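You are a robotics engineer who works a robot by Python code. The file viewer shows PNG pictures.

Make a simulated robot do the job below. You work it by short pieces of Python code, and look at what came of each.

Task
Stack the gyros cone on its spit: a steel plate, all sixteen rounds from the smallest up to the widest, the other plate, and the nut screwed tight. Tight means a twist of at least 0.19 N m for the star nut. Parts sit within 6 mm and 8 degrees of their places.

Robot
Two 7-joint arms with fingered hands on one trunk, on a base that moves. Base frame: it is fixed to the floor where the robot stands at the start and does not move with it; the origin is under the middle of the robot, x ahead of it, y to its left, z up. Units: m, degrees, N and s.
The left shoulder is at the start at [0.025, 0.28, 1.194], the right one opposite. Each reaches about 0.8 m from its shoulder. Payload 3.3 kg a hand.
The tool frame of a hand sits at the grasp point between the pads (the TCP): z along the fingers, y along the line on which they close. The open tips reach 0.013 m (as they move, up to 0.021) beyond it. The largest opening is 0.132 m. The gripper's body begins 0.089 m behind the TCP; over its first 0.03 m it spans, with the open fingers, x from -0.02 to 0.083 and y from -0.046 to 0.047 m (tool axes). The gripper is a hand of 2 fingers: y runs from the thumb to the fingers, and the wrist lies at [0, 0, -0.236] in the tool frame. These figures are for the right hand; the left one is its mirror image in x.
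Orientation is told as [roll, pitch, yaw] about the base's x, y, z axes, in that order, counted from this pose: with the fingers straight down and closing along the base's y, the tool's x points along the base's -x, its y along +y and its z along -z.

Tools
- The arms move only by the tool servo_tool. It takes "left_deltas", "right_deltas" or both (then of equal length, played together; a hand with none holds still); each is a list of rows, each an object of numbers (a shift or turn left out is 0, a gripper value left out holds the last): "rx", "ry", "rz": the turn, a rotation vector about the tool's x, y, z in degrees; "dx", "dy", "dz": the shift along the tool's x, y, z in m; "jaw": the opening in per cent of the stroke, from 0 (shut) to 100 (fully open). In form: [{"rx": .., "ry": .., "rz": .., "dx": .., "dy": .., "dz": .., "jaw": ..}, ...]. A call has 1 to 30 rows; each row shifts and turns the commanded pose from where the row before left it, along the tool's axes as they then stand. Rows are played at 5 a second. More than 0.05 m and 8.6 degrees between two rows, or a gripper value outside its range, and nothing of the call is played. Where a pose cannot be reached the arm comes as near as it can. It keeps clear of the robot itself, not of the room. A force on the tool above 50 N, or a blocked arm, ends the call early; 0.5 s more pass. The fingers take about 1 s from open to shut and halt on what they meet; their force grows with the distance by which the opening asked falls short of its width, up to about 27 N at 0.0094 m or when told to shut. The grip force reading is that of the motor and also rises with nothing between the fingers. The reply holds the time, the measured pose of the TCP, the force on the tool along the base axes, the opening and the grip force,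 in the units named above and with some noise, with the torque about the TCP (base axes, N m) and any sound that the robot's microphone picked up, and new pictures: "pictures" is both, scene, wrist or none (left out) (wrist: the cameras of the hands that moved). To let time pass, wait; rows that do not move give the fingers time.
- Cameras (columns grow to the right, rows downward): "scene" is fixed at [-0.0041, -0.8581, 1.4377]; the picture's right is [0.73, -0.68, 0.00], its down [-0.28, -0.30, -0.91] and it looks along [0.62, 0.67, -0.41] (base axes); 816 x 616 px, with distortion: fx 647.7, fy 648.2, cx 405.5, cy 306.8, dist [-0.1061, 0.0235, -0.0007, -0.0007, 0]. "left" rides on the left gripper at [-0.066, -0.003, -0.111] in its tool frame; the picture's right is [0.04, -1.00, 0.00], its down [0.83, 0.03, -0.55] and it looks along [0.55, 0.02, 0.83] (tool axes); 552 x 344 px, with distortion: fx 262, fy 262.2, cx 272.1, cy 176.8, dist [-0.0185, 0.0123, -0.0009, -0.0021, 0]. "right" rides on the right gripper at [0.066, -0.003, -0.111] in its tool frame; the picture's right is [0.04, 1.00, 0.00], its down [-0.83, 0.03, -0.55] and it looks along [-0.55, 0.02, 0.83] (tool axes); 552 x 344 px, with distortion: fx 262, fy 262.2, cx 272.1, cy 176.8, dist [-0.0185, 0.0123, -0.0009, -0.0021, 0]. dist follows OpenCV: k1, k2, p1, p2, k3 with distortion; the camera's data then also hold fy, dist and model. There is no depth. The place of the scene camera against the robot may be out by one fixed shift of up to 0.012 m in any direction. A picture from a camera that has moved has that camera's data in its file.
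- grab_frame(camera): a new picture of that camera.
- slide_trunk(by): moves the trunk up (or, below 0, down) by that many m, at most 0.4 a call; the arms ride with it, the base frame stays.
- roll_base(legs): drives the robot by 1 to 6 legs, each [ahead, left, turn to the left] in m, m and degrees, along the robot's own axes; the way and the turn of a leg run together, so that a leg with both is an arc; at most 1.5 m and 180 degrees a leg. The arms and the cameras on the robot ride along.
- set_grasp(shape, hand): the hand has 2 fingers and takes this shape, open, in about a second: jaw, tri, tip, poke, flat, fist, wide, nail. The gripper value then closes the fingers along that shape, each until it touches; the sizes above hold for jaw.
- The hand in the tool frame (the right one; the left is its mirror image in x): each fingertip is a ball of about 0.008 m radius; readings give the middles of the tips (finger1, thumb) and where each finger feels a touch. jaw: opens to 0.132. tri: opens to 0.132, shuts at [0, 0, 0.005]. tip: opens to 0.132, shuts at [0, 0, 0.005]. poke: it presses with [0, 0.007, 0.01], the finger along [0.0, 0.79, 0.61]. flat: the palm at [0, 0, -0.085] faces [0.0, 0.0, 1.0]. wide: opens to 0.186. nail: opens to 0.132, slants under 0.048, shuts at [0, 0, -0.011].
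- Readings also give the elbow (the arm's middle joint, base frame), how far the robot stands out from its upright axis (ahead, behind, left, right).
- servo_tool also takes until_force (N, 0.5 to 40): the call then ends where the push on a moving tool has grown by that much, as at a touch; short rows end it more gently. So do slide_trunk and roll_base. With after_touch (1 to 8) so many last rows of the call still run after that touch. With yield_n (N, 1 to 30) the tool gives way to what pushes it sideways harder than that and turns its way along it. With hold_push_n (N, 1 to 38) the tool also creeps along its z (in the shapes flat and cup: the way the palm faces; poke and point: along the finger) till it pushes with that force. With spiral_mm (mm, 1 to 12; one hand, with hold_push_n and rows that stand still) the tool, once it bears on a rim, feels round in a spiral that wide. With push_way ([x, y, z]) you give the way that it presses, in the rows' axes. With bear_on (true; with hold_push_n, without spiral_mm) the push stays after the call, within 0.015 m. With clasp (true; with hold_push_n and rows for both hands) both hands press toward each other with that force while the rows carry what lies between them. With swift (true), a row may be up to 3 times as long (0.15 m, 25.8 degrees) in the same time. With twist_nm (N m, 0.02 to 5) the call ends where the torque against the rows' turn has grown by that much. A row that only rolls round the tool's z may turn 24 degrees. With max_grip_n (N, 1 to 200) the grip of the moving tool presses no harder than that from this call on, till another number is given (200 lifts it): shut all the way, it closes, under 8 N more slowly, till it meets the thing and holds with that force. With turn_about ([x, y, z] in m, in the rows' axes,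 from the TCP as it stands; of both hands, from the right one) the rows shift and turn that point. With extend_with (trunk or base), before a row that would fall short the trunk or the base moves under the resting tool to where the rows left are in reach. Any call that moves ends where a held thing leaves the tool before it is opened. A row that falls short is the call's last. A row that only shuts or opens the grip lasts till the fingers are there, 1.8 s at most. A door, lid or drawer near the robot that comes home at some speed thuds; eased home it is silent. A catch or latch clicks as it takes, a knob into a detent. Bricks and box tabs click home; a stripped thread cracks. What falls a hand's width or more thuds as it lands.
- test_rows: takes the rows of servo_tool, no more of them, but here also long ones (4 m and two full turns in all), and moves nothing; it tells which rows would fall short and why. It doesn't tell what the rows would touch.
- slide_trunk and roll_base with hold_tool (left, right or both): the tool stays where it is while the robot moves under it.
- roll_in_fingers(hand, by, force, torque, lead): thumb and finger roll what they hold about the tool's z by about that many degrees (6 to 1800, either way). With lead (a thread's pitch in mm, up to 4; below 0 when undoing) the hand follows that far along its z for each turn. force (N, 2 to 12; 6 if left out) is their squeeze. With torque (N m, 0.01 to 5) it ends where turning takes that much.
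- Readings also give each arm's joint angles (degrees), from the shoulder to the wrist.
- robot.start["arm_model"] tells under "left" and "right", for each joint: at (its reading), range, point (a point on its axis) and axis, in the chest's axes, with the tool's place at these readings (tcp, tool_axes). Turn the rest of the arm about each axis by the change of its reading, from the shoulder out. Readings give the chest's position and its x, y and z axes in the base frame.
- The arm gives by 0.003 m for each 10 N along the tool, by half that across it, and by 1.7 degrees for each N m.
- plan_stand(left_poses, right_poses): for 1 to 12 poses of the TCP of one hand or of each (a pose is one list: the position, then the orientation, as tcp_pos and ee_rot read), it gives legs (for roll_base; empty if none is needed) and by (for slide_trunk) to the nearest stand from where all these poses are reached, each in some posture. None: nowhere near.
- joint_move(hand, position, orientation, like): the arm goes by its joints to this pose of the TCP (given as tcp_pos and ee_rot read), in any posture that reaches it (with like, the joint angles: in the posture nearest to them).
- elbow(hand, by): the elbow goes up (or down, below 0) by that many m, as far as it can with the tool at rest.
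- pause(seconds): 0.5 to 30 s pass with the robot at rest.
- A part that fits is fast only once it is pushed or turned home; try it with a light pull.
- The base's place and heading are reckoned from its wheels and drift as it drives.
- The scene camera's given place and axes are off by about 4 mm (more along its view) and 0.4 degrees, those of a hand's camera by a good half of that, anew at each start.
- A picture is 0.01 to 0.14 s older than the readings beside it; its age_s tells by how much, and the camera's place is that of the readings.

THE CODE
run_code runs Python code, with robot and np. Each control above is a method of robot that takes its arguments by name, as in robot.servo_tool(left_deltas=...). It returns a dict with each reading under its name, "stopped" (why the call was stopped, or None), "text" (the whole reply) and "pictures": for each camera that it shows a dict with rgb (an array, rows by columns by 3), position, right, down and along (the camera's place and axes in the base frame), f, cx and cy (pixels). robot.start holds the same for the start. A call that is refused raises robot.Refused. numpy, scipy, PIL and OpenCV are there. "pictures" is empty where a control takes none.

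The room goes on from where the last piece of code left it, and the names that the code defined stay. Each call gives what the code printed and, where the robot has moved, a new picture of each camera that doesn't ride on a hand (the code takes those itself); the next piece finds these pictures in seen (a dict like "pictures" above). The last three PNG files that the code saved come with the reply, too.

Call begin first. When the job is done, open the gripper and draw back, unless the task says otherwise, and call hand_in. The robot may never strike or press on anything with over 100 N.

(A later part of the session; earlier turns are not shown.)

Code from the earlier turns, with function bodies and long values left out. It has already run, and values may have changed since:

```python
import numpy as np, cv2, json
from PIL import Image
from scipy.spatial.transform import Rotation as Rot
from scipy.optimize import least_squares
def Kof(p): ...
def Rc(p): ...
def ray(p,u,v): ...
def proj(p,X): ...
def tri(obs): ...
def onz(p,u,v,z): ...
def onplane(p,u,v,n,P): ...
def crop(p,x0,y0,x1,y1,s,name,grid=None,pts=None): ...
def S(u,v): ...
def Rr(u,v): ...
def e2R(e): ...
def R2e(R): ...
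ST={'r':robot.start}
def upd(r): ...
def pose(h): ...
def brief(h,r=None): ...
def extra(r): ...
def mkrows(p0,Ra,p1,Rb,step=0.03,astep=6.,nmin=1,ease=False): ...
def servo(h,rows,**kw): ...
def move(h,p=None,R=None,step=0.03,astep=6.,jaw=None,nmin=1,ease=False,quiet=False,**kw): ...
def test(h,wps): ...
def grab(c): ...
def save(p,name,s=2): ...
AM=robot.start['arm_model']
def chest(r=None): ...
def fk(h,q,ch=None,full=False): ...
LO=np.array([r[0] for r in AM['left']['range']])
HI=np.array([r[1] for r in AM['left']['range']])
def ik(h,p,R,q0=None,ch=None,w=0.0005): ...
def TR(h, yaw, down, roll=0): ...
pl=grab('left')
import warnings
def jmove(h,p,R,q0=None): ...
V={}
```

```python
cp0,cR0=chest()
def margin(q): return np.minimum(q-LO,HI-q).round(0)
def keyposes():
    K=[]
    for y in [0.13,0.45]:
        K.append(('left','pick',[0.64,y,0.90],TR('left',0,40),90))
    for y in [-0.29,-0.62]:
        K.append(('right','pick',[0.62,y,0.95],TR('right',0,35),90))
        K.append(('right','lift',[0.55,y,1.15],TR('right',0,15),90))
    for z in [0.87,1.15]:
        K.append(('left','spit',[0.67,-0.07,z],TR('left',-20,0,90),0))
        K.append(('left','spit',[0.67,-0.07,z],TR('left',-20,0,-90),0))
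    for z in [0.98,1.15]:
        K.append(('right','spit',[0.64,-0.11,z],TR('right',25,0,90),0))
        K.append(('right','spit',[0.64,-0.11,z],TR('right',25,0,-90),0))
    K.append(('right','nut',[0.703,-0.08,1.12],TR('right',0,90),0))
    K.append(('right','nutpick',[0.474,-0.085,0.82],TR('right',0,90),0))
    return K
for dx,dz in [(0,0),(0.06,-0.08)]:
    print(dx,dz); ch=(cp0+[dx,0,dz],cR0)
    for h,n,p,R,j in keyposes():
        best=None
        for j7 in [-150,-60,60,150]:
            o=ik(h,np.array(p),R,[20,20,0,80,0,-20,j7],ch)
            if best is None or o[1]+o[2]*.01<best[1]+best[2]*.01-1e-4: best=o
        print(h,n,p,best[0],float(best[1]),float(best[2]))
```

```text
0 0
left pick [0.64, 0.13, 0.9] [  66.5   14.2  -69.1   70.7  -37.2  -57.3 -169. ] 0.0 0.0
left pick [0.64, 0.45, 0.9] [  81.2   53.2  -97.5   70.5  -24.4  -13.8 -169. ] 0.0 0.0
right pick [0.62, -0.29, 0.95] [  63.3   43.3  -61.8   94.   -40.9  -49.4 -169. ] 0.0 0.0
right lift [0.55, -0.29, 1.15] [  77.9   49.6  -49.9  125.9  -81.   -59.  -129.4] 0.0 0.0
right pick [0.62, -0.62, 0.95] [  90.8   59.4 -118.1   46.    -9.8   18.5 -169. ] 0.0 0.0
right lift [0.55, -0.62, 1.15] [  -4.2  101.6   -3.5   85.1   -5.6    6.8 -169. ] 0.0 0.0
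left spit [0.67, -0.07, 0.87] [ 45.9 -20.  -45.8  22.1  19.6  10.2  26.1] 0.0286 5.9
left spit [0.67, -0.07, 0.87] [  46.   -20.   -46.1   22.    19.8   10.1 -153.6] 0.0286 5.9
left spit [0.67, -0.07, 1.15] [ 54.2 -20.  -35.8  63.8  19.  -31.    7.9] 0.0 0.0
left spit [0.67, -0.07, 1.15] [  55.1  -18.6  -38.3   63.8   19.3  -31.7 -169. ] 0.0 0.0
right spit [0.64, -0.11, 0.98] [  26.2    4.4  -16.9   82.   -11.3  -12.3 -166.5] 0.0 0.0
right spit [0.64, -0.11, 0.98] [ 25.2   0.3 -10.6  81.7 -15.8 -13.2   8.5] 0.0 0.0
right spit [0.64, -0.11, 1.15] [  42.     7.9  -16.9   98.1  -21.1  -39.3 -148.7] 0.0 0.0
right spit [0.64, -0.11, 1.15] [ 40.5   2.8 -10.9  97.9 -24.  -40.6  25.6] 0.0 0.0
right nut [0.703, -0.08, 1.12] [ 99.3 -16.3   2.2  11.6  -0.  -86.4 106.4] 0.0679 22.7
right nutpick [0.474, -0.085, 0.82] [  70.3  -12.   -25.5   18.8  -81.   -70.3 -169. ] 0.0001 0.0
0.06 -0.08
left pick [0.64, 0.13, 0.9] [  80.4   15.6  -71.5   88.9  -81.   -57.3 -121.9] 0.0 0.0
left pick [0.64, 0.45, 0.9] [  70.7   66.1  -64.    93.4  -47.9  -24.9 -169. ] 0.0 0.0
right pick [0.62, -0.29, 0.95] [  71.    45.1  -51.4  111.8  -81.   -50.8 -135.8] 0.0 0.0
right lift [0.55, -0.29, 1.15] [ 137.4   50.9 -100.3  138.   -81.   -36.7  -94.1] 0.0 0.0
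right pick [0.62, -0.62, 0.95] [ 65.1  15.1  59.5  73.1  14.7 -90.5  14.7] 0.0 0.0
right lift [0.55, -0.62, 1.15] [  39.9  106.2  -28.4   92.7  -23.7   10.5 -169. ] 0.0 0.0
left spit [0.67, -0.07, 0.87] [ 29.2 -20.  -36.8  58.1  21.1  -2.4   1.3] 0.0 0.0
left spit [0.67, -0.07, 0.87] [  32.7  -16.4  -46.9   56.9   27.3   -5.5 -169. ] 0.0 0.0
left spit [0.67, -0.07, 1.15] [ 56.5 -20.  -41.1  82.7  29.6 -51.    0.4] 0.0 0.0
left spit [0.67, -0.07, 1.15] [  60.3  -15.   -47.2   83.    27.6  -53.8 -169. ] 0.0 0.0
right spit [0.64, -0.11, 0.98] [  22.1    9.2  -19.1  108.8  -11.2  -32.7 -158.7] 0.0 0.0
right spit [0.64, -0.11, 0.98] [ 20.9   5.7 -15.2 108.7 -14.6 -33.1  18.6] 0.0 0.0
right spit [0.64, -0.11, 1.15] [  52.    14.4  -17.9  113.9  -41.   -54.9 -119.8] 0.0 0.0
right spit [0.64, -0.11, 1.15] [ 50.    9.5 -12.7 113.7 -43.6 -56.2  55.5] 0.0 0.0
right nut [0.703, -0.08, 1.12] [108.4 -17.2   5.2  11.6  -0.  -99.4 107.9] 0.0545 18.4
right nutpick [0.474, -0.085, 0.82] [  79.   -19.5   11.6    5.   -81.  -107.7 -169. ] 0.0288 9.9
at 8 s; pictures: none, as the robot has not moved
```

```python
def _mk(h):
    m=AM[h]; A=np.array(m['axis'],float); A/=np.linalg.norm(A,axis=1)[:,None]
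    Ks=[np.array([[0,-a[2],a[1]],[a[2],0,-a[0]],[-a[1],a[0],0]]) for a in A]
    return A,np.array(m['point']),Ks,[K@K for K in Ks],np.array(m['at']),np.array(m['tcp']),np.array(m['tool_axes']).T
MM={h:_mk(h) for h in ['left','right']}
def fk(h,q,ch=None,full=False):
    A,P,Ks,K2,at,tc,ta=MM[h]; cp,cR=ch or chest(); R=cR.copy(); t=cp.copy(); pts=np.zeros((7,3)); axs=np.zeros((7,3)); I=np.eye(3)
    d=np.radians(np.array(q,float)-at)
    for i in range(7):
        pts[i]=R@P[i]+t; axs[i]=R@A[i]
        Ri=I+np.sin(d[i])*Ks[i]+(1-np.cos(d[i]))*K2[i]
        t=R@(P[i]-Ri@P[i])+t; R=R@Ri
    if full: return R@tc+t,R@ta,pts,axs
    return R@tc+t,R@ta
def rvec(R):
    v=np.array([R[2,1]-R[1,2],R[0,2]-R[2,0],R[1,0]-R[0,1]])/2; s=np.linalg.norm(v); c=(np.trace(R)-1)/2
    return v/s*np.arctan2(s,c) if s>1e-9 else v
QN=np.array([20,20,-10,80,0,0,0.]); WN=np.array([.5,1,1,.3,1.2,.7,0.])
def ik1(h,p,R,q0,ch=None,qn=QN,it=80):
    ch=ch or chest(); q=np.array(q0,float); lo=LO+3.;hi=HI-3.;lo[6]=-999;hi[6]=999
    for k in range(it):
        pp,RR,pts,axs=fk(h,q,ch,True)
        e=np.r_[p-pp,rvec(R@RR.T)*.25]; J=np.r_[np.cross(axs,pp-pts).T,axs.T*.25]
        g=-np.radians(q-qn)*WN**2*(0.3 if k<it-15 else 0)
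        act=np.ones(7)
        for _ in range(3):
            Ja=J*act; Jp=Ja.T@np.linalg.inv(Ja@Ja.T+1e-4*np.eye(6)); dq=np.degrees(Jp@e+(np.diag(act)-Jp@Ja)@g)
            bad=((q<=lo+1e-6)&(dq<0))|((q>=hi-1e-6)&(dq>0))
            if not bad.any(): break
            act[bad]=0
        dq*=min(1,15/(np.abs(dq).max()+1e-9)); q=np.clip(q+dq,lo,hi)
    q[6]=(q[6]+180)%360-180
    pp,RR=fk(h,q,ch)
    return q.round(1),round(float(np.linalg.norm(p-pp)),4),round(float(np.degrees(np.linalg.norm(rvec(R@RR.T)))),1)
def ik(h,p,R,q0=None,ch=None):
    best=None
    for q in ([q0] if q0 is not None else [[20,20,0,80,0,0,j] for j in (-120,0,120)]):
        o=ik1(h,np.array(p,float),R,q,ch)
        if best is None or o[1]+o[2]*.01<best[1]+best[2]*.01-1e-3: best=o
    return best
def keyposes():
    K=[]
    for y in [0.13,0.45]:
        K.append(('left','pick',[0.64,y,0.90],TR('left',0,35)))
        K.append(('left','lift',[0.60,y,1.1],TR('left',0,15)))
    for y in [-0.29,-0.62]:
        K.append(('right','pick',[0.62,y,0.95],TR('right',0,25)))
        K.append(('right','lift',[0.60,y,1.15],TR('right',0,10)))
    for z in [0.87,1.15]:
        K.append(('left','spit',[0.67,-0.07,z],TR('left',-20,0,90)))
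    for z in [0.98,1.15]:
        K.append(('right','spit',[0.64,-0.11,z],TR('right',25,0,-90)))
    K.append(('left','plate',[0.504,0,0.812],TR('left',-45,30)))
    K.append(('left','plateup',[0.703,-0.08,1.14],TR('left',-30,30)))
    K.append(('left','platedn',[0.703,-0.08,0.85],TR('left',-30,30)))
    K.append(('right','nut',[0.703,-0.08,1.12],TR('right',0,90)))
    K.append(('right','nutpick',[0.474,-0.085,0.82],TR('right',0,90)))
    return K
for d in [(0.05,-0.08,0),(0.09,-0.08,0),(0.09,-0.08,0.12)]:
    print(d); ch=(cp0+d,cR0)
    for h,n,p,R in keyposes():
        o=ik(h,p,R,None,ch); print(h,n,p,*o,'elb',fk(h,o[0],ch,True)[2][3].round(2))
```

```text
(0.05, -0.08, 0)
left pick [0.64, 0.13, 0.9] [ 28.1  14.6 -31.5  98.3   8.6 -66.5 116.3] 0.0 0.0 elb [0.23 0.26 0.95]
left lift [0.6, 0.13, 1.1] [ 48.5  34.4 -44.6 125.9 -11.9 -82.5 155.7] 0.0 0.0 elb [0.27 0.35 1.04]
left pick [0.64, 0.45, 0.9] [ 32.4  55.1 -18.8  73.3 -37.5 -18.6 152.3] 0.0 0.0 elb [0.19 0.43 1.06]
left lift [0.6, 0.45, 1.1] [  7.2  76.9   5.3 103.7 -26.6 -16.9 173.8] 0.0 0.0 elb [0.11 0.49 1.13]
right pick [0.62, -0.29, 0.95] [ 17.6  -1.1 -20.9 109.3  32.4 -58.4  75. ] 0.0 0.0 elb [ 0.18 -0.34  0.92]
right lift [0.6, -0.29, 1.15] [ 51.1  32.8 -40.7 127.4 -13.  -83.8 153.4] 0.0 0.0 elb [ 0.28 -0.5   1.05]
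right pick [0.62, -0.62, 0.95] [ 17.6  62.6 -11.   85.9 -26.2 -14.  156.8] 0.0 0.0 elb [ 0.14 -0.62  1.07]
right lift [0.6, -0.62, 1.15] [  7.4  76.3  12.3 102.8 -28.8 -15.  172.9] 0.0 0.0 elb [ 0.11 -0.64  1.14]
left spit [0.67, -0.07, 0.87] [ 25.  -15.2 -18.5  51.4   3.1  11.7  -5.2] 0.0 0.0 elb [0.21 0.12 0.95]
left spit [0.67, -0.07, 1.15] [ 38.7 -13.  -28.6  94.9  14.3 -43.8  -2.3] 0.0 0.0 elb [0.27 0.12 0.99]
right spit [0.64, -0.11, 0.98] [ 19.1  -3.8 -25.8  89.7   0.8 -17.3   4.1] 0.0 0.0 elb [ 0.19 -0.33  0.93]
right spit [0.64, -0.11, 1.15] [ 37.   -1.7 -28.9 105.9   0.  -48.5  15. ] 0.0 0.0 elb [ 0.27 -0.34  0.97]
left plate [0.504, 0, 0.812] [ 13.8  26.2 -34.8 102.6 -26.6 -28.  123.6] 0.0 0.0 elb [0.16 0.31 0.94]
left plateup [0.703, -0.08, 1.14] [ 63.8 -20.   -3.2  70.1 -22.4 -74.  100.8] 0.0 0.0 elb [0.33 0.1  1.09]
left platedn [0.703, -0.08, 0.85] [ 42.9 -10.6 -22.1  47.6 -10.4 -28.6  97.8] 0.0 0.0 elb [0.28 0.14 1.  ]
right nut [0.703, -0.08, 1.12] [102.9 -20.    1.6   6.5 -10.  -97.9 123.9] 0.1138 10.8 elb [ 0.34 -0.26  1.28]
right nutpick [0.474, -0.085, 0.82] [  89.   -20.  -112.3   42.8  -73.    13.9 -114.6] 0.0012 0.3 elb [ 0.34 -0.24  1.17]
(0.09, -0.08, 0)
left pick [0.64, 0.13, 0.9] [ 26.4  23.1 -39.9 108.4  10.9 -71.  124.7] 0.0 0.0 elb [0.25 0.3  0.96]
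left lift [0.6, 0.13, 1.1] [ 41.8  32.  -37.  135.  -20.8 -89.1 158.2] 0.0 0.0 elb [0.3  0.34 1.01]
left pick [0.64, 0.45, 0.9] [ 20.4  62.8 -15.9  85.5 -33.8 -18.  160.4] 0.0 0.0 elb [0.19 0.46 1.07]
left lift [0.6, 0.45, 1.1] [-10.8  68.9  31.8 111.4 -36.4 -18.5 171.4] 0.0 0.0 elb [0.12 0.48 1.1 ]
right pick [0.62, -0.29, 0.95] [  8.9 -15.  -13.3 118.7  36.5 -56.4  52.9] 0.0 0.0 elb [ 0.18 -0.28  0.92]
right lift [0.6, -0.29, 1.15] [ 44.4  29.3 -33.2 136.6 -19.  -90.7 152.2] 0.0 0.0 elb [ 0.31 -0.49  1.02]
right pick [0.62, -0.62, 0.95] [ -0.1  68.2  -1.2  95.7 -21.1 -13.8 162. ] 0.0 0.0 elb [ 0.14 -0.63  1.09]
right lift [0.6, -0.62, 1.15] [ -7.6  68.7  36.3 110.3 -39.  -16.4 171.3] 0.0 0.0 elb [ 0.12 -0.64  1.1 ]
left spit [0.67, -0.07, 0.87] [ 15.2 -13.9 -21.1  65.4   4.    7.2  -7.2] 0.0 0.0 elb [0.21 0.12 0.93]
left spit [0.67, -0.07, 1.15] [ 31.1 -17.2 -29.4 104.9  20.3 -47.2 -14.1] 0.0 0.0 elb [0.27 0.1  0.97]
right spit [0.64, -0.11, 0.98] [ 11.5  -3.8 -26.7  99.4   2.1 -20.    0.5] 0.0 0.0 elb [ 0.19 -0.33  0.91]
right spit [0.64, -0.11, 1.15] [ 30.6  -4.2 -30.  115.6   5.7 -53.5   6.3] 0.0 0.0 elb [ 0.28 -0.32  0.95]
left plate [0.504, 0, 0.812] [  6.2  27.7 -33.8 110.6 -23.7 -30.7 121.1] 0.0 0.0 elb [0.16 0.32 0.93]
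left plateup [0.703, -0.08, 1.14] [  82.8    5.7  -45.4   75.4  -65.6  -46.1 -175.8] 0.0 0.0 elb [0.41 0.21 1.17]
left platedn [0.703, -0.08, 0.85] [ 33.1  -7.4 -26.   65.5  -9.  -36.3  99.9] 0.0 0.0 elb [0.29 0.15 0.96]
right nut [0.703, -0.08, 1.12] [102.6 -20.    2.4   8.8 -12.8 -98.8 127.3] 0.0838 12.0 elb [ 0.38 -0.26  1.28]
right nutpick [0.474, -0.085, 0.82] [  84.7  -13.7  -98.1   58.   -81.    -2.1 -108. ] 0.0 0.0 elb [ 0.39 -0.26  1.16]
(0.09, -0.08, 0.12)
left pick [0.64, 0.13, 0.9] [  9.9  -0.2 -18.   88.7  17.8 -42.2  90.3] 0.0 0.0 elb [0.19 0.19 1.03]
left lift [0.6, 0.13, 1.1] [  0.2 -15.5 -12.5 125.5  23.4 -46.7  60.4] 0.0 0.0 elb [0.14 0.12 1.04]
left pick [0.64, 0.45, 0.9] [ 17.8  47.  -15.4  64.9 -22.9  -9.3 138.5] 0.0 0.0 elb [0.2  0.41 1.13]
left lift [0.6, 0.45, 1.1] [-14.8  59.8  15.  104.1 -14.3 -13.1 153.3] 0.0 0.0 elb [0.1  0.46 1.17]
right pick [0.62, -0.29, 0.95] [  1.1  -4.3 -13.8 100.9  17.6 -35.1  81.6] 0.0 0.0 elb [ 0.14 -0.33  1.03]
right lift [0.6, -0.29, 1.15] [  2.5 -18.6 -12.2 129.8  23.6 -48.2  56. ] 0.0 0.0 elb [ 0.15 -0.26  1.04]
right pick [0.62, -0.62, 0.95] [  4.   51.3  -7.7  77.4 -13.8  -4.5 141.5] 0.0 0.0 elb [ 0.15 -0.58  1.13]
right lift [0.6, -0.62, 1.15] [-16.5  60.1  22.6 105.7 -15.9 -11.2 154.6] 0.0 0.0 elb [ 0.1  -0.62  1.18]
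left spit [0.67, -0.07, 0.87] [ 35.2 -18.5 -12.5   6.2   0.3  45.5  -8. ] 0.0214 1.3 elb [0.29 0.1  1.1 ]
left spit [0.67, -0.07, 1.15] [ 17.7 -14.7 -26.3  96.1  10.4 -25.8 -10.1] 0.0 0.0 elb [0.22 0.11 1.06]
right spit [0.64, -0.11, 0.98] [ 10.2  -5.2 -24.1  74.4  -0.4   5.5  -1.2] 0.0 0.0 elb [ 0.19 -0.32  1.03]
right spit [0.64, -0.11, 1.15] [ 14.9  -4.1 -27.5 106.3   3.1 -30.1   1.1] 0.0 0.0 elb [ 0.21 -0.33  1.04]
left plate [0.504, 0, 0.812] [  3.1  17.3 -31.7  81.7 -18.6 -10.3 101.2] 0.0 0.0 elb [0.15 0.27 1.03]
left plateup [0.703, -0.08, 1.14] [ 40.9 -16.9 -12.8  84.9 -15.2 -67.2  95.5] 0.0 0.0 elb [0.31 0.11 1.12]
left platedn [0.703, -0.08, 0.85] [ 47.9 -16.2 -26.4   7.9  -4.6   4.4  96.8] 0.0033 0.1 elb [0.33 0.11 1.14]
right nut [0.703, -0.08, 1.12] [ 92.  -20.   -0.5   6.4 -19.7 -91.1 134.1] 0.0783 7.4 elb [ 0.39 -0.26  1.35]
right nutpick [0.474, -0.085, 0.82] [ 29.  -19.1 -32.1  56.5  -4.3 -89.5 131.1] 0.0 0.0 elb [ 0.26 -0.25  1.09]
at 8 s; pictures: none, as the robot has not moved
```

```python
r=upd(robot.slide_trunk(by=0.07)); extra(r)
r=upd(robot.roll_base(legs=[[0.08,-0.08,0]])); print(r['text'])
print(r['pictures']['scene']['position'])
```

```text
time: 11.5
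left_tcp_pos: [0.6025, 0.2194, 1.2399]
left_ee_rot: [0.7, -77.8, -0.7]
left_ft_force: [-0.5, 0.3, -0.2]
left_ft_torque: [0.0, 0.01, -0.03]
left_gripper_width: 0.132
left_grip_force: 0.1
left_shape: jaw
left_fingertips: [[-0.0004, 0.0741, 0.0044], [0.0001, -0.0758, 0.0045]]
left_joint angles: [96.7, 55.7, -70.8, 134.8, -82.0, -56.2, -112.5]
left_elbow: [0.2869, 0.4248, 1.2958]
right_tcp_pos: [0.6046, -0.5008, 1.2386]
right_ee_rot: [-0.7, 77.9, 179.6]
right_ft_force: [0.4, -0.9, 0.5]
right_ft_torque: [0.0, 0.0, 0.01]
right_gripper_width: 0.132
right_grip_force: 0.1
right_shape: jaw
right_fingertips: [[0.0001, 0.0737, 0.0055], [-0.0002, -0.0754, 0.0049]]
right_joint angles: [-6.8, 114.2, 0.6, 127.1, -5.6, -34.9, -152.4]
right_elbow: [0.1471, -0.6239, 1.3816]
trunk travel left (down, up): [-0.546, 0.215]
robot x, y, heading: [0.0827, -0.0818, 0.2]
stands out: [0.539, 0.302, 0.571, 0.623]
chest position: [0.0881, -0.082, 1.2651]
chest axes: [[0.9999, 0.002, -0.0145], [-0.002, 1.0, 0.0012], [0.0145, -0.0011, 0.9999]]
[-0.0041 -0.8581  1.4377]
at 11 s; pictures: scene
```

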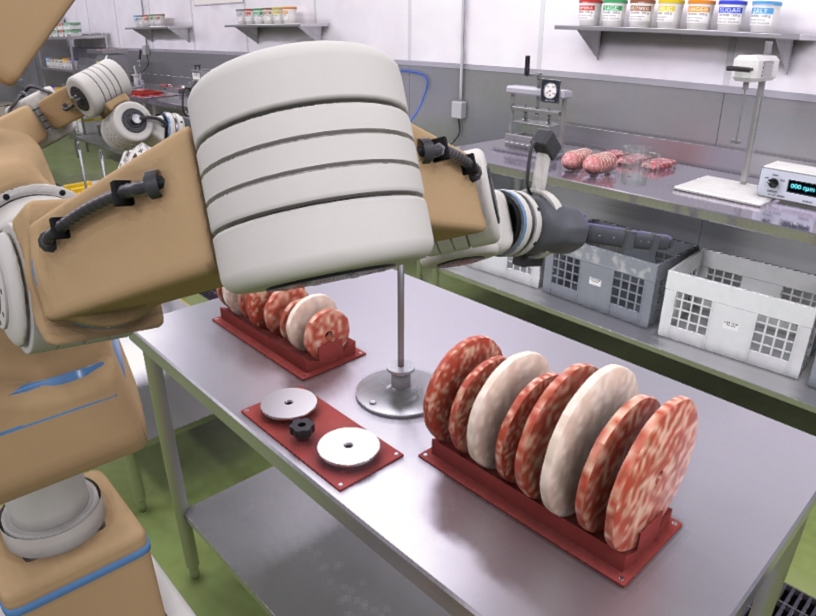

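```python
V={}
V['l1']=grab('left');V['r1']=grab('right')
move('right',[0.63,-0.42,1.2],TR('right',0,8))
r=upd(robot.elbow(hand='right',by=-0.35)); brief('right'); extra(r); print(r['right_elbow'])
move('left',[0.63,0.22,1.2],TR('left',0,8))
r=upd(robot.elbow(hand='left',by=-0.35)); brief('left'); extra(r); print(r['left_elbow'])
V['l2']=grab('left');V['r2']=grab('right')
save(V['l2'],'l.png');save(V['r2'],'r.png')
```

```text
right t 13.2 p [0.6298, -0.4181, 1.2002] e [-0.1, 81.9, 179.8] F [0.1, -0.3, -0.4] T [-0.01, 0.0, 0.02] w 0.132 g 0.1 q [-40.9, 126.6, 18.9, 128.7, 15.9, -57.5, -158.6] stop None
   | right joints allow a turn about the tool's z of: [340.0, -20.0]
right t 14.4 p [0.6294, -0.4183, 1.2006] e [0.0, 81.9, 179.8] F [0.2, -0.2, -0.7] T [-0.01, -0.02, -0.03] w 0.132 g 0.0 q [-63.9, 111.6, 55.1, 128.8, -1.0, -57.1, -167.0] stop None
   | right hand out of reach, approached as far as the arm can: row 1
[0.2287, -0.6201, 1.3047]
left t 15.4 p [0.6281, 0.2203, 1.1992] e [0.5, -81.7, -0.4] F [0.2, 0.3, -0.2] T [0.0, -0.01, 0.03] w 0.132 g 0.1 q [78.3, 63.8, -78.3, 129.7, -15.0, -65.3, -171.5] stop None
   | left joints allow a turn about the tool's z of: [0.0, -360.0]
left t 15.9 p [0.6282, 0.2194, 1.2003] e [0.6, -81.9, -0.3] F [0.0, -0.5, 0.5] T [0.0, 0.01, 0.02] w 0.132 g 0.2 q [78.2, 64.0, -78.3, 129.8, -14.5, -65.2, -172.0] stop None
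   | left hand out of reach, approached as far as the arm can: row 1
[0.2522, 0.4455, 1.2362]
at 16 s; pictures: scene, l.png, r.png
```

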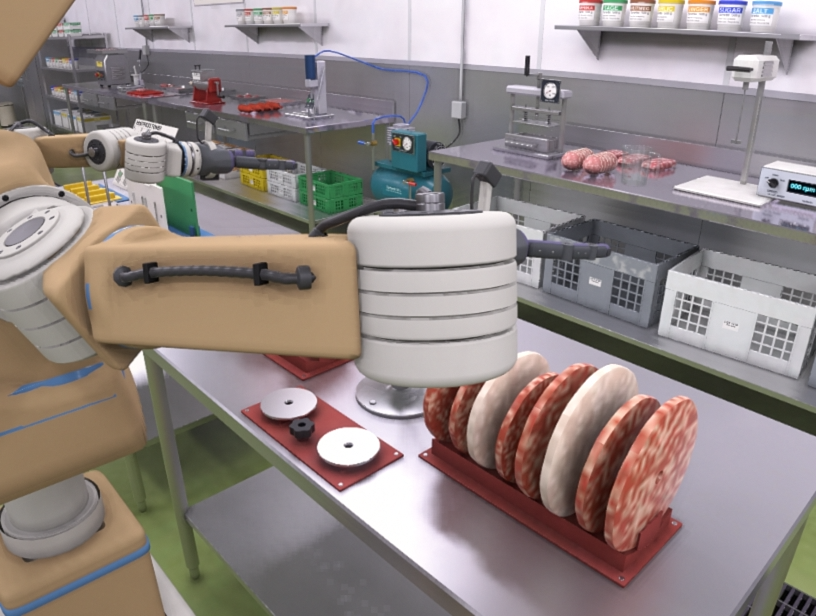

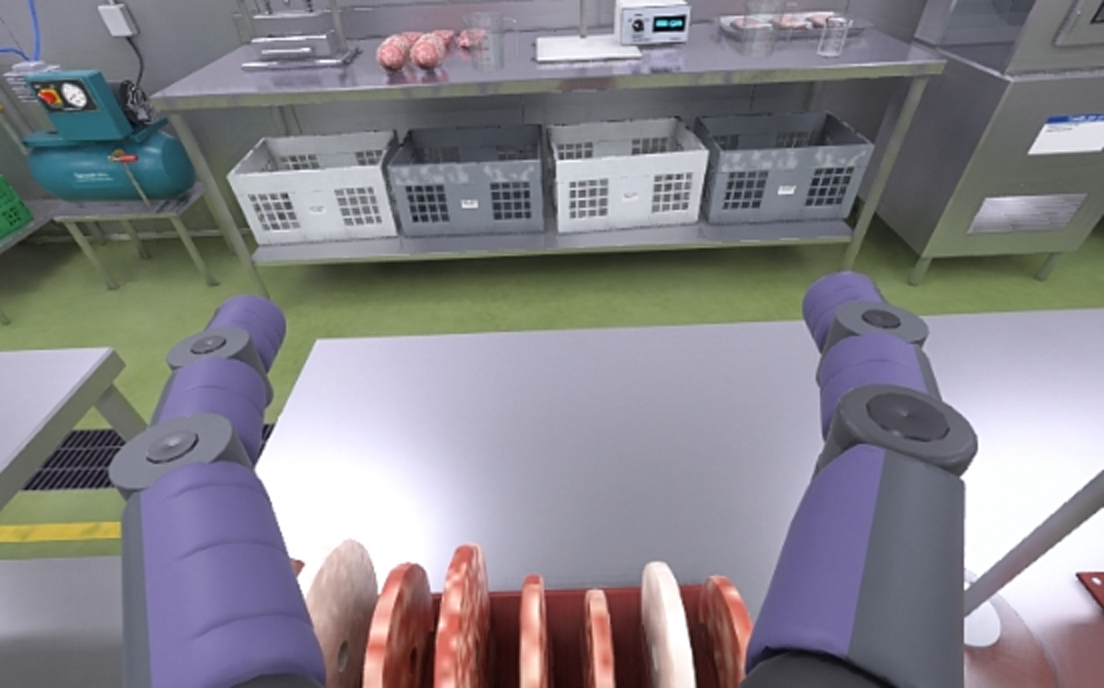

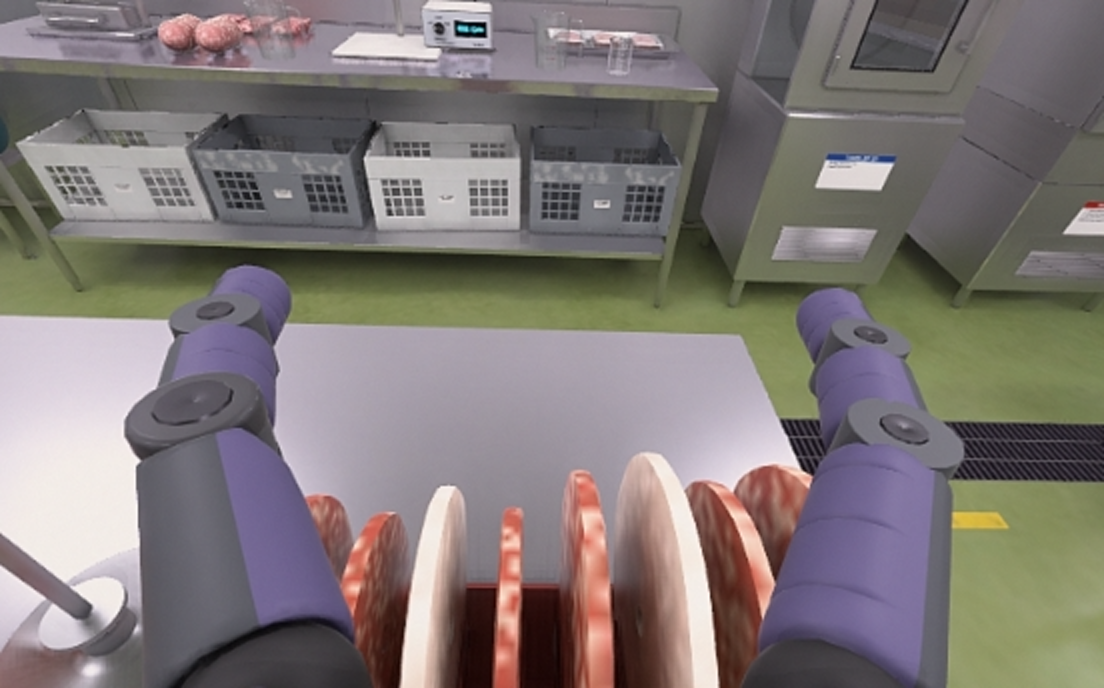

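```python
rl=[dict(rz=-15,jaw=30) for i in range(18)]; rr=[dict(rz=15,jaw=30) for i in range(18)]
r=upd(robot.servo_tool(left_deltas=rl,right_deltas=rr)); brief('left');brief('right'); extra(r)
for h in ['left','right']:
    r=upd(robot.elbow(hand=h,by=-0.35)); brief(h); extra(r); print(r[h+'_elbow'])
print(r['left_fingertips'],r['right_fingertips'])
```

```text
left t 20.7 p [0.6295, 0.2211, 1.1996] e [81.9, 0.2, -89.9] F [0.7, 0.3, 1.1] T [-0.01, 0.03, 0.0] w 0.0402 g 0.1 q [35.5, 45.2, -21.3, 129.3, -27.2, -66.1, 73.0] stop None
right t 20.7 p [0.6293, -0.4193, 1.2003] e [82.0, -0.1, -89.9] F [0.1, -0.1, -0.3] T [-0.02, -0.03, 0.0] w 0.0388 g 0.0 q [-52.2, 116.1, 37.5, 128.8, 7.8, -56.7, 103.7] stop None
   | left joints allow a turn about the tool's z of: [270.0, -150.0]
   | right joints allow a turn about the tool's z of: [70.0, -290.0]
left t 22.2 p [0.6307, 0.2205, 1.2007] e [81.9, 0.3, -89.9] F [0.5, 0.5, 0.2] T [0.03, -0.01, 0.02] w 0.0402 g 0.0 q [25.9, 8.6, 8.8, 129.0, -35.6, -69.0, 35.8] stop None
   | left hand out of reach, approached as far as the arm can: row 1
[0.2509, 0.248, 1.0209]
right t 23.1 p [0.6286, -0.4193, 1.2] e [81.9, -0.1, -89.9] F [0.3, 0.0, -0.1] T [0.0, -0.01, 0.0] w 0.0388 g 0.0 q [-65.4, 111.3, 55.3, 128.6, 1.8, -56.7, 100.2] stop None
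   | right hand out of reach, approached as far as the arm can: row 1
[0.2291, -0.6238, 1.3025]
[[-0.0005, 0.028, 0.0052], [0.0, -0.0283, 0.0046]] [[0.0, 0.0279, 0.0045], [-0.0001, -0.027, 0.0048]]
at 23 s; pictures: scene
```

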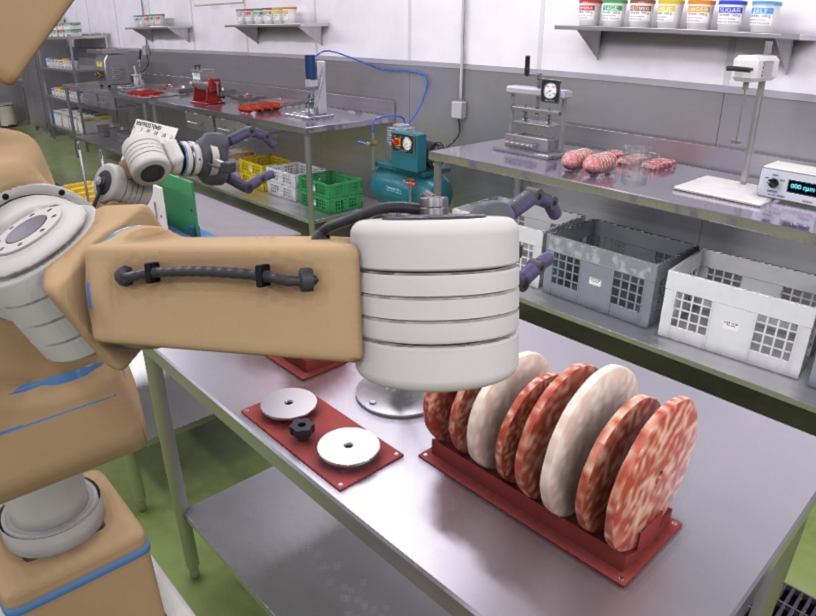

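```python
jmove('right',[0.64,-0.36,1.22],TR('right',10,0,-90))
print(ST['r']['right_elbow'])
```

```text
ik [ 27.4  40.2 -13.5 125.1 -17.1 -47.3  55.5] 0.0 0.0
right t 27.9 p [0.6406, -0.361, 1.2198] e [89.8, 0.2, -80.1] F [0.4, 1.1, -0.7] T [0.0, 0.01, 0.03] w 0.0388 g 0.0 q [80.9, 66.4, -93.6, 125.9, 19.9, -48.0, 74.2] stop None
[0.2462, -0.6126, 1.2361]
at 28 s; pictures: scene
```

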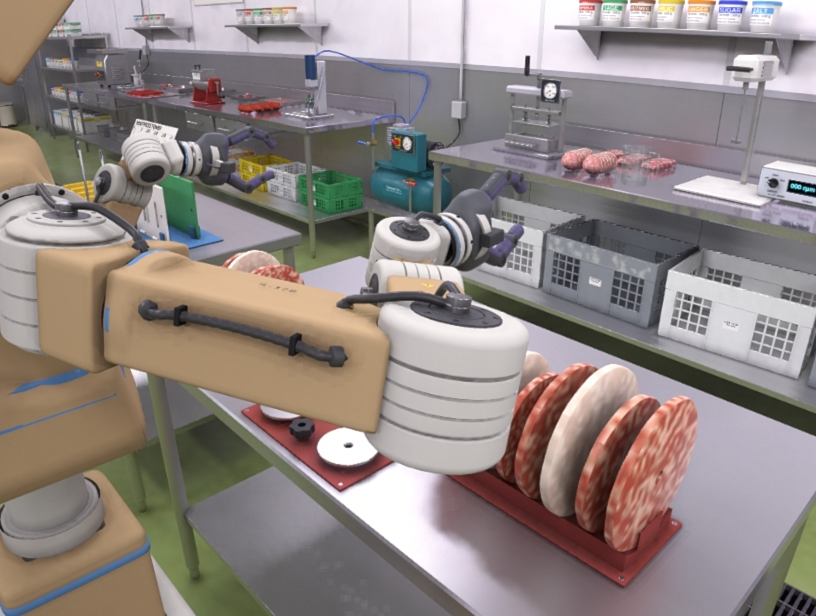

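```python
r=upd(robot.elbow(hand='right',by=-0.2)); brief('right'); print(r['right_elbow'])
move('right',[0.56,-0.12,1.22],TR('right',65,-5))
move('left',[0.64,0.10,1.15],TR('left',-20,0,90),jaw=12)
p=grab('right'); save(p,'r.png',3); V['f1']=p
print(ST['r']['left_fingertips'])
```

```text
right t 30.2 p [0.6399, -0.36, 1.22] e [89.8, 0.1, -80.1] F [0.9, -0.4, 0.2] T [-0.02, 0.0, 0.01] w 0.0388 g 0.0 q [24.8, 28.6, -1.9, 125.8, -28.4, -48.8, 50.5] stop None
[0.2356, -0.4939, 1.0453]
right t 34.7 p [0.5591, -0.1186, 1.2186] e [177.6, 84.7, 62.8] F [0.0, -1.0, 0.4] T [-0.01, 0.02, 0.02] w 0.0389 g 0.0 q [35.7, 13.7, -5.7, 108.8, -61.2, -6.0, 143.4] stop None
   | right joints allow a turn about the tool's z of: [30.0, -330.0]
left t 36.2 p [0.6386, 0.098, 1.1499] e [90.1, -0.5, -110.2] F [-0.5, -0.5, 0.0] T [0.0, -0.01, -0.01] w 0.0152 g 0.1 q [15.8, 4.3, -0.8, 119.3, -26.9, -39.3, 22.9] stop None
   | left joints allow a turn about the tool's z of: [220.0, -80.0]
[[0.0003, 0.0147, 0.0047], [0.0001, -0.0161, 0.0039]]
at 36 s; pictures: scene, r.png
```

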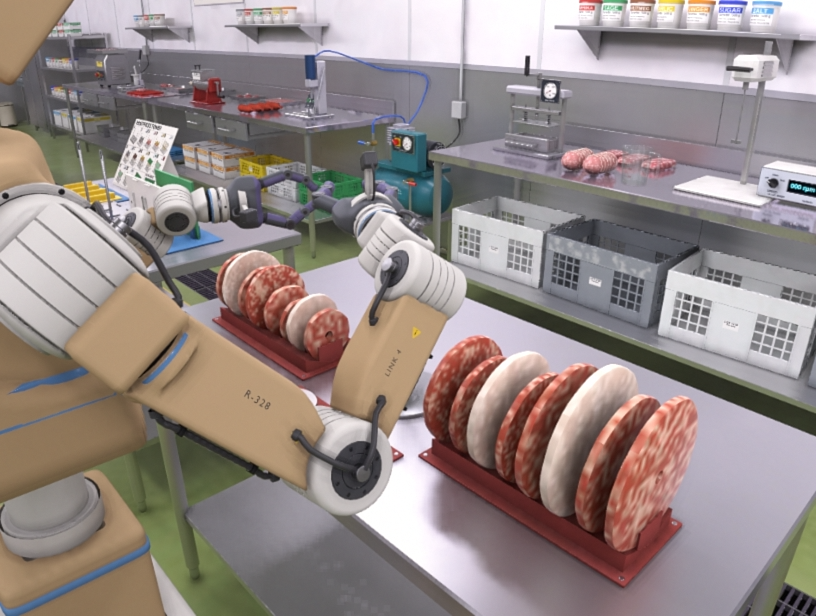

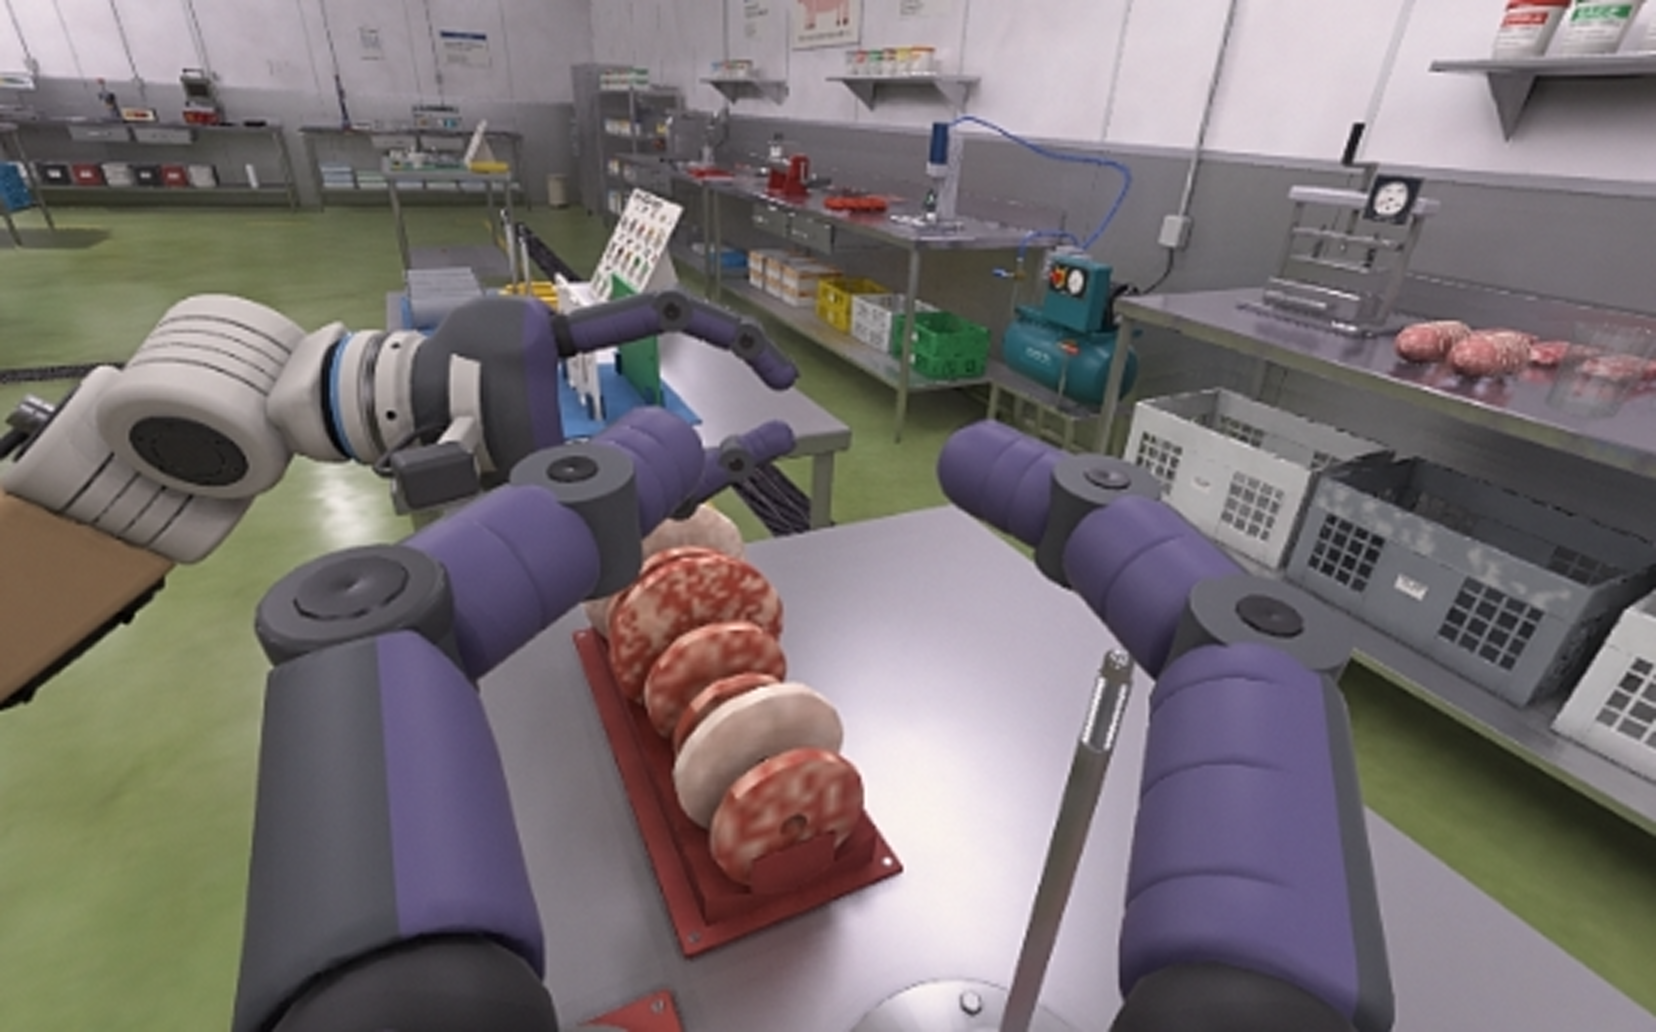

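```python
def rectify(p,O,ax,ay,xr,yr,res=0.00025,grid=0.01,name=None):
    xs=np.arange(xr[0],xr[1],res); ys=np.arange(yr[1],yr[0],-res)
    X,Y=np.meshgrid(xs,ys); P=np.array(O)+X.reshape(-1,1)*np.array(ax)+Y.reshape(-1,1)*np.array(ay)
    uv=proj(p,P).astype(np.float32); im=cv2.remap(p['rgb'],uv[:,0].reshape(X.shape),uv[:,1].reshape(X.shape),cv2.INTER_CUBIC)
    if grid:
        ov=im.copy()
        for g in np.arange(np.ceil(xr[0]/grid),xr[1]/grid):
            c=int(round((g*grid-xr[0])/res)); cv2.line(ov,(c,0),(c,im.shape[0]),(255,255,0),1); cv2.putText(im,'%d'%round(g*grid*1000),(c+2,12),0,0.35,(0,255,255),1)
        for g in np.arange(np.ceil(yr[0]/grid),yr[1]/grid):
            c=int(round((yr[1]-g*grid)/res)); cv2.line(ov,(0,c),(im.shape[1],c),(255,255,0),1); cv2.putText(im,'%d'%round(g*grid*1000),(2,c-2),0,0.35,(0,255,255),1)
        im=cv2.addWeighted(im,.75,ov,.25,0)
    if name: Image.fromarray(im).save(name)
    return im
move('right',jaw=100,nmin=6)
p=grab('right'); V['f2']=p
O,R=pose('left'); print(R)
rectify(p,O,R[:,2],R[:,1],(-0.2,0.04),(-0.08,0.08),name='a.png');
```

```text
right t 38.3 p [0.5584, -0.1199, 1.2194] e [177.4, 84.7, 62.7] F [-0.4, 0.0, 0.1] T [-0.01, -0.02, -0.02] w 0.1308 g 0.0 q [35.8, 13.8, -5.7, 108.7, -61.3, -6.0, 143.4] stop None
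   | left_mean force: [0.08, 0.06, -0.13]
   | right_mean force: [0.05, -0.12, -0.07]
   | right joints allow a turn about the tool's z of: [30.0, -330.0]
[[ 0.3453  0.0014  0.9385]
 [ 0.9385  0.0088 -0.3453]
 [-0.0087  1.      0.0017]]
at 38 s; pictures: scene, a.png
```

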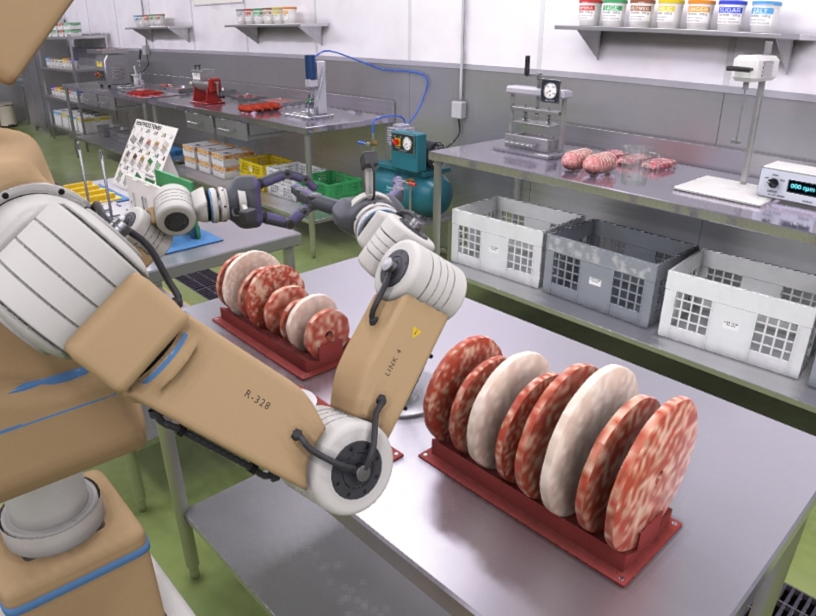

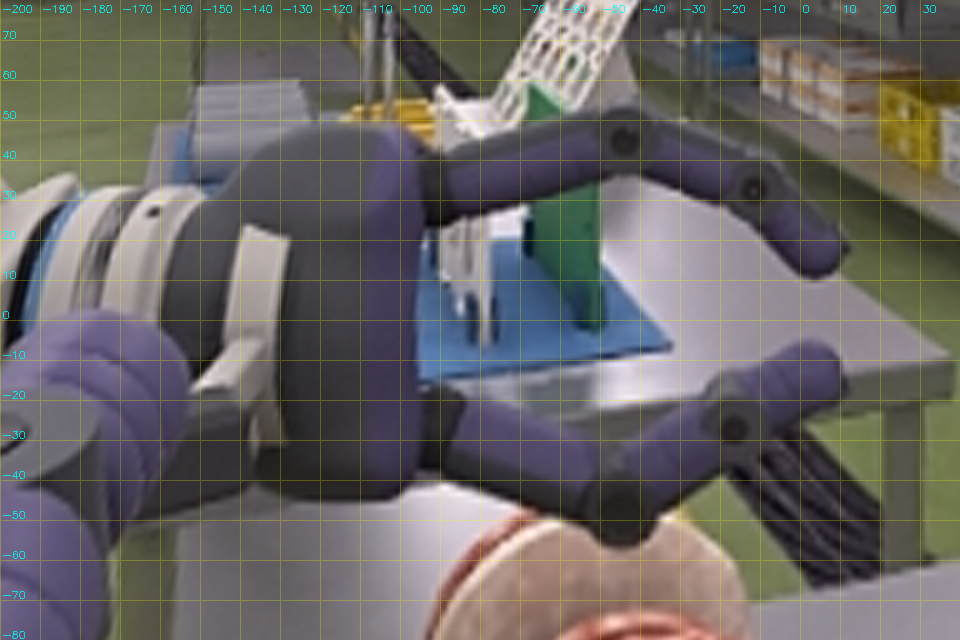

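```python
def shot(h,key):
    p=grab(h); p['tcp']=pose(h); V[key]=p; return p
move('right',[0.56,-0.36,1.2],TR('right',10,15))
move('left',[0.60,0.20,1.12],TR('left',0,25),jaw=100)
for k,(P,d) in enumerate([([0.63,0.20,1.04],40),([0.63,0.38,1.04],40),([0.54,0.38,1.02],10),([0.52,0.38,0.92],0),([0.52,0.20,0.92],0)]):
    move('left',P,TR('left',0,d)); shot('left','L%d'%k)
def mosaic(keys,name,cols=2,s=1.5):
    ims=[cv2.resize(V[k]['rgb'],None,fx=s,fy=s,interpolation=cv2.INTER_CUBIC) for k in keys]
    while len(ims)%cols: ims.append(ims[0]*0)
    Image.fromarray(np.vstack([np.hstack(ims[i:i+cols]) for i in range(0,len(ims),cols)])).save(name)
mosaic(['L0','L1','L4','L3'],'l.png')
```

```text
right t 40.5 p [0.5622, -0.2524, 1.2066] e [-19.8, 84.1, -164.9] F [0.2, 0.2, -0.3] T [0.02, 0.0, 0.02] w 0.1308 g 0.1 q [32.1, 16.6, 14.1, 135.1, -83.4, -33.6, 173.2] stop None
   | right hand out of reach, approached as far as the arm can: row 6 (row 6: joint 5, 7 at its end (1 is at the shoulder); short by 0.012 m and 3.0 degrees)
   | right joints allow a turn about the tool's z of: [0.0, -340.0]
left t 44.6 p [0.6, 0.2019, 1.1203] e [0.4, -65.1, 0.0] F [0.1, -0.9, 0.1] T [0.01, -0.02, 0.0] w 0.132 g 0.0 q [38.3, 31.2, -47.3, 130.1, 77.1, -88.1, 67.4] stop None
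   | left joints allow a turn about the tool's z of: [260.0, -100.0]
left t 45.7 p [0.6294, 0.1995, 1.0393] e [0.1, -50.0, -0.3] F [1.2, 0.5, -0.2] T [-0.06, 0.0, -0.02] w 0.132 g 0.0 q [32.1, 9.5, -23.7, 111.4, 67.4, -91.1, 47.7] stop None
   | left joints allow a turn about the tool's z of: [310.0, -130.0]
left t 47.6 p [0.63, 0.3792, 1.0403] e [0.0, -49.9, -0.2] F [0.3, 0.6, 0.0] T [0.03, -0.03, 0.02] w 0.132 g 0.1 q [42.9, -0.8, 29.6, 99.7, 53.8, -94.3, 6.5] stop None
   | left joints allow a turn about the tool's z of: [270.0, -180.0]
left t 49.7 p [0.5401, 0.3795, 1.021] e [0.6, -80.0, -0.3] F [-0.4, -0.5, 0.4] T [-0.02, 0.04, -0.03] w 0.132 g 0.2 q [62.5, -15.6, 94.9, 116.0, 60.0, -112.8, -63.0] stop None
   | left joints allow a turn about the tool's z of: [120.0, -240.0]
left t 51.1 p [0.5192, 0.3809, 0.9187] e [164.9, -90.0, -164.8] F [0.0, 0.9, -0.8] T [0.02, 0.03, -0.01] w 0.132 g 0.0 q [66.6, 3.6, 139.3, 91.4, 31.2, -115.7, -79.5] stop None
   | left joints allow a turn about the tool's z of: [100.0, -250.0]
left t 52.0 p [0.5223, 0.3475, 0.919] e [-33.1, -89.9, 33.2] F [-1.2, 0.2, -0.1] T [0.03, -0.05, 0.04] w 0.132 g 0.1 q [69.7, 1.1, 145.7, 95.4, 25.3, -115.9, -80.2] stop None
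   | left hand out of reach, approached as far as the arm can: row 2 (row 2: joint 3, 6 at its end (1 is at the shoulder); short by 0.018 m and 0.0 degrees)
   | left joints allow a turn about the tool's z of: [90.0, -250.0]
at 52 s; pictures: scene, l.png
```

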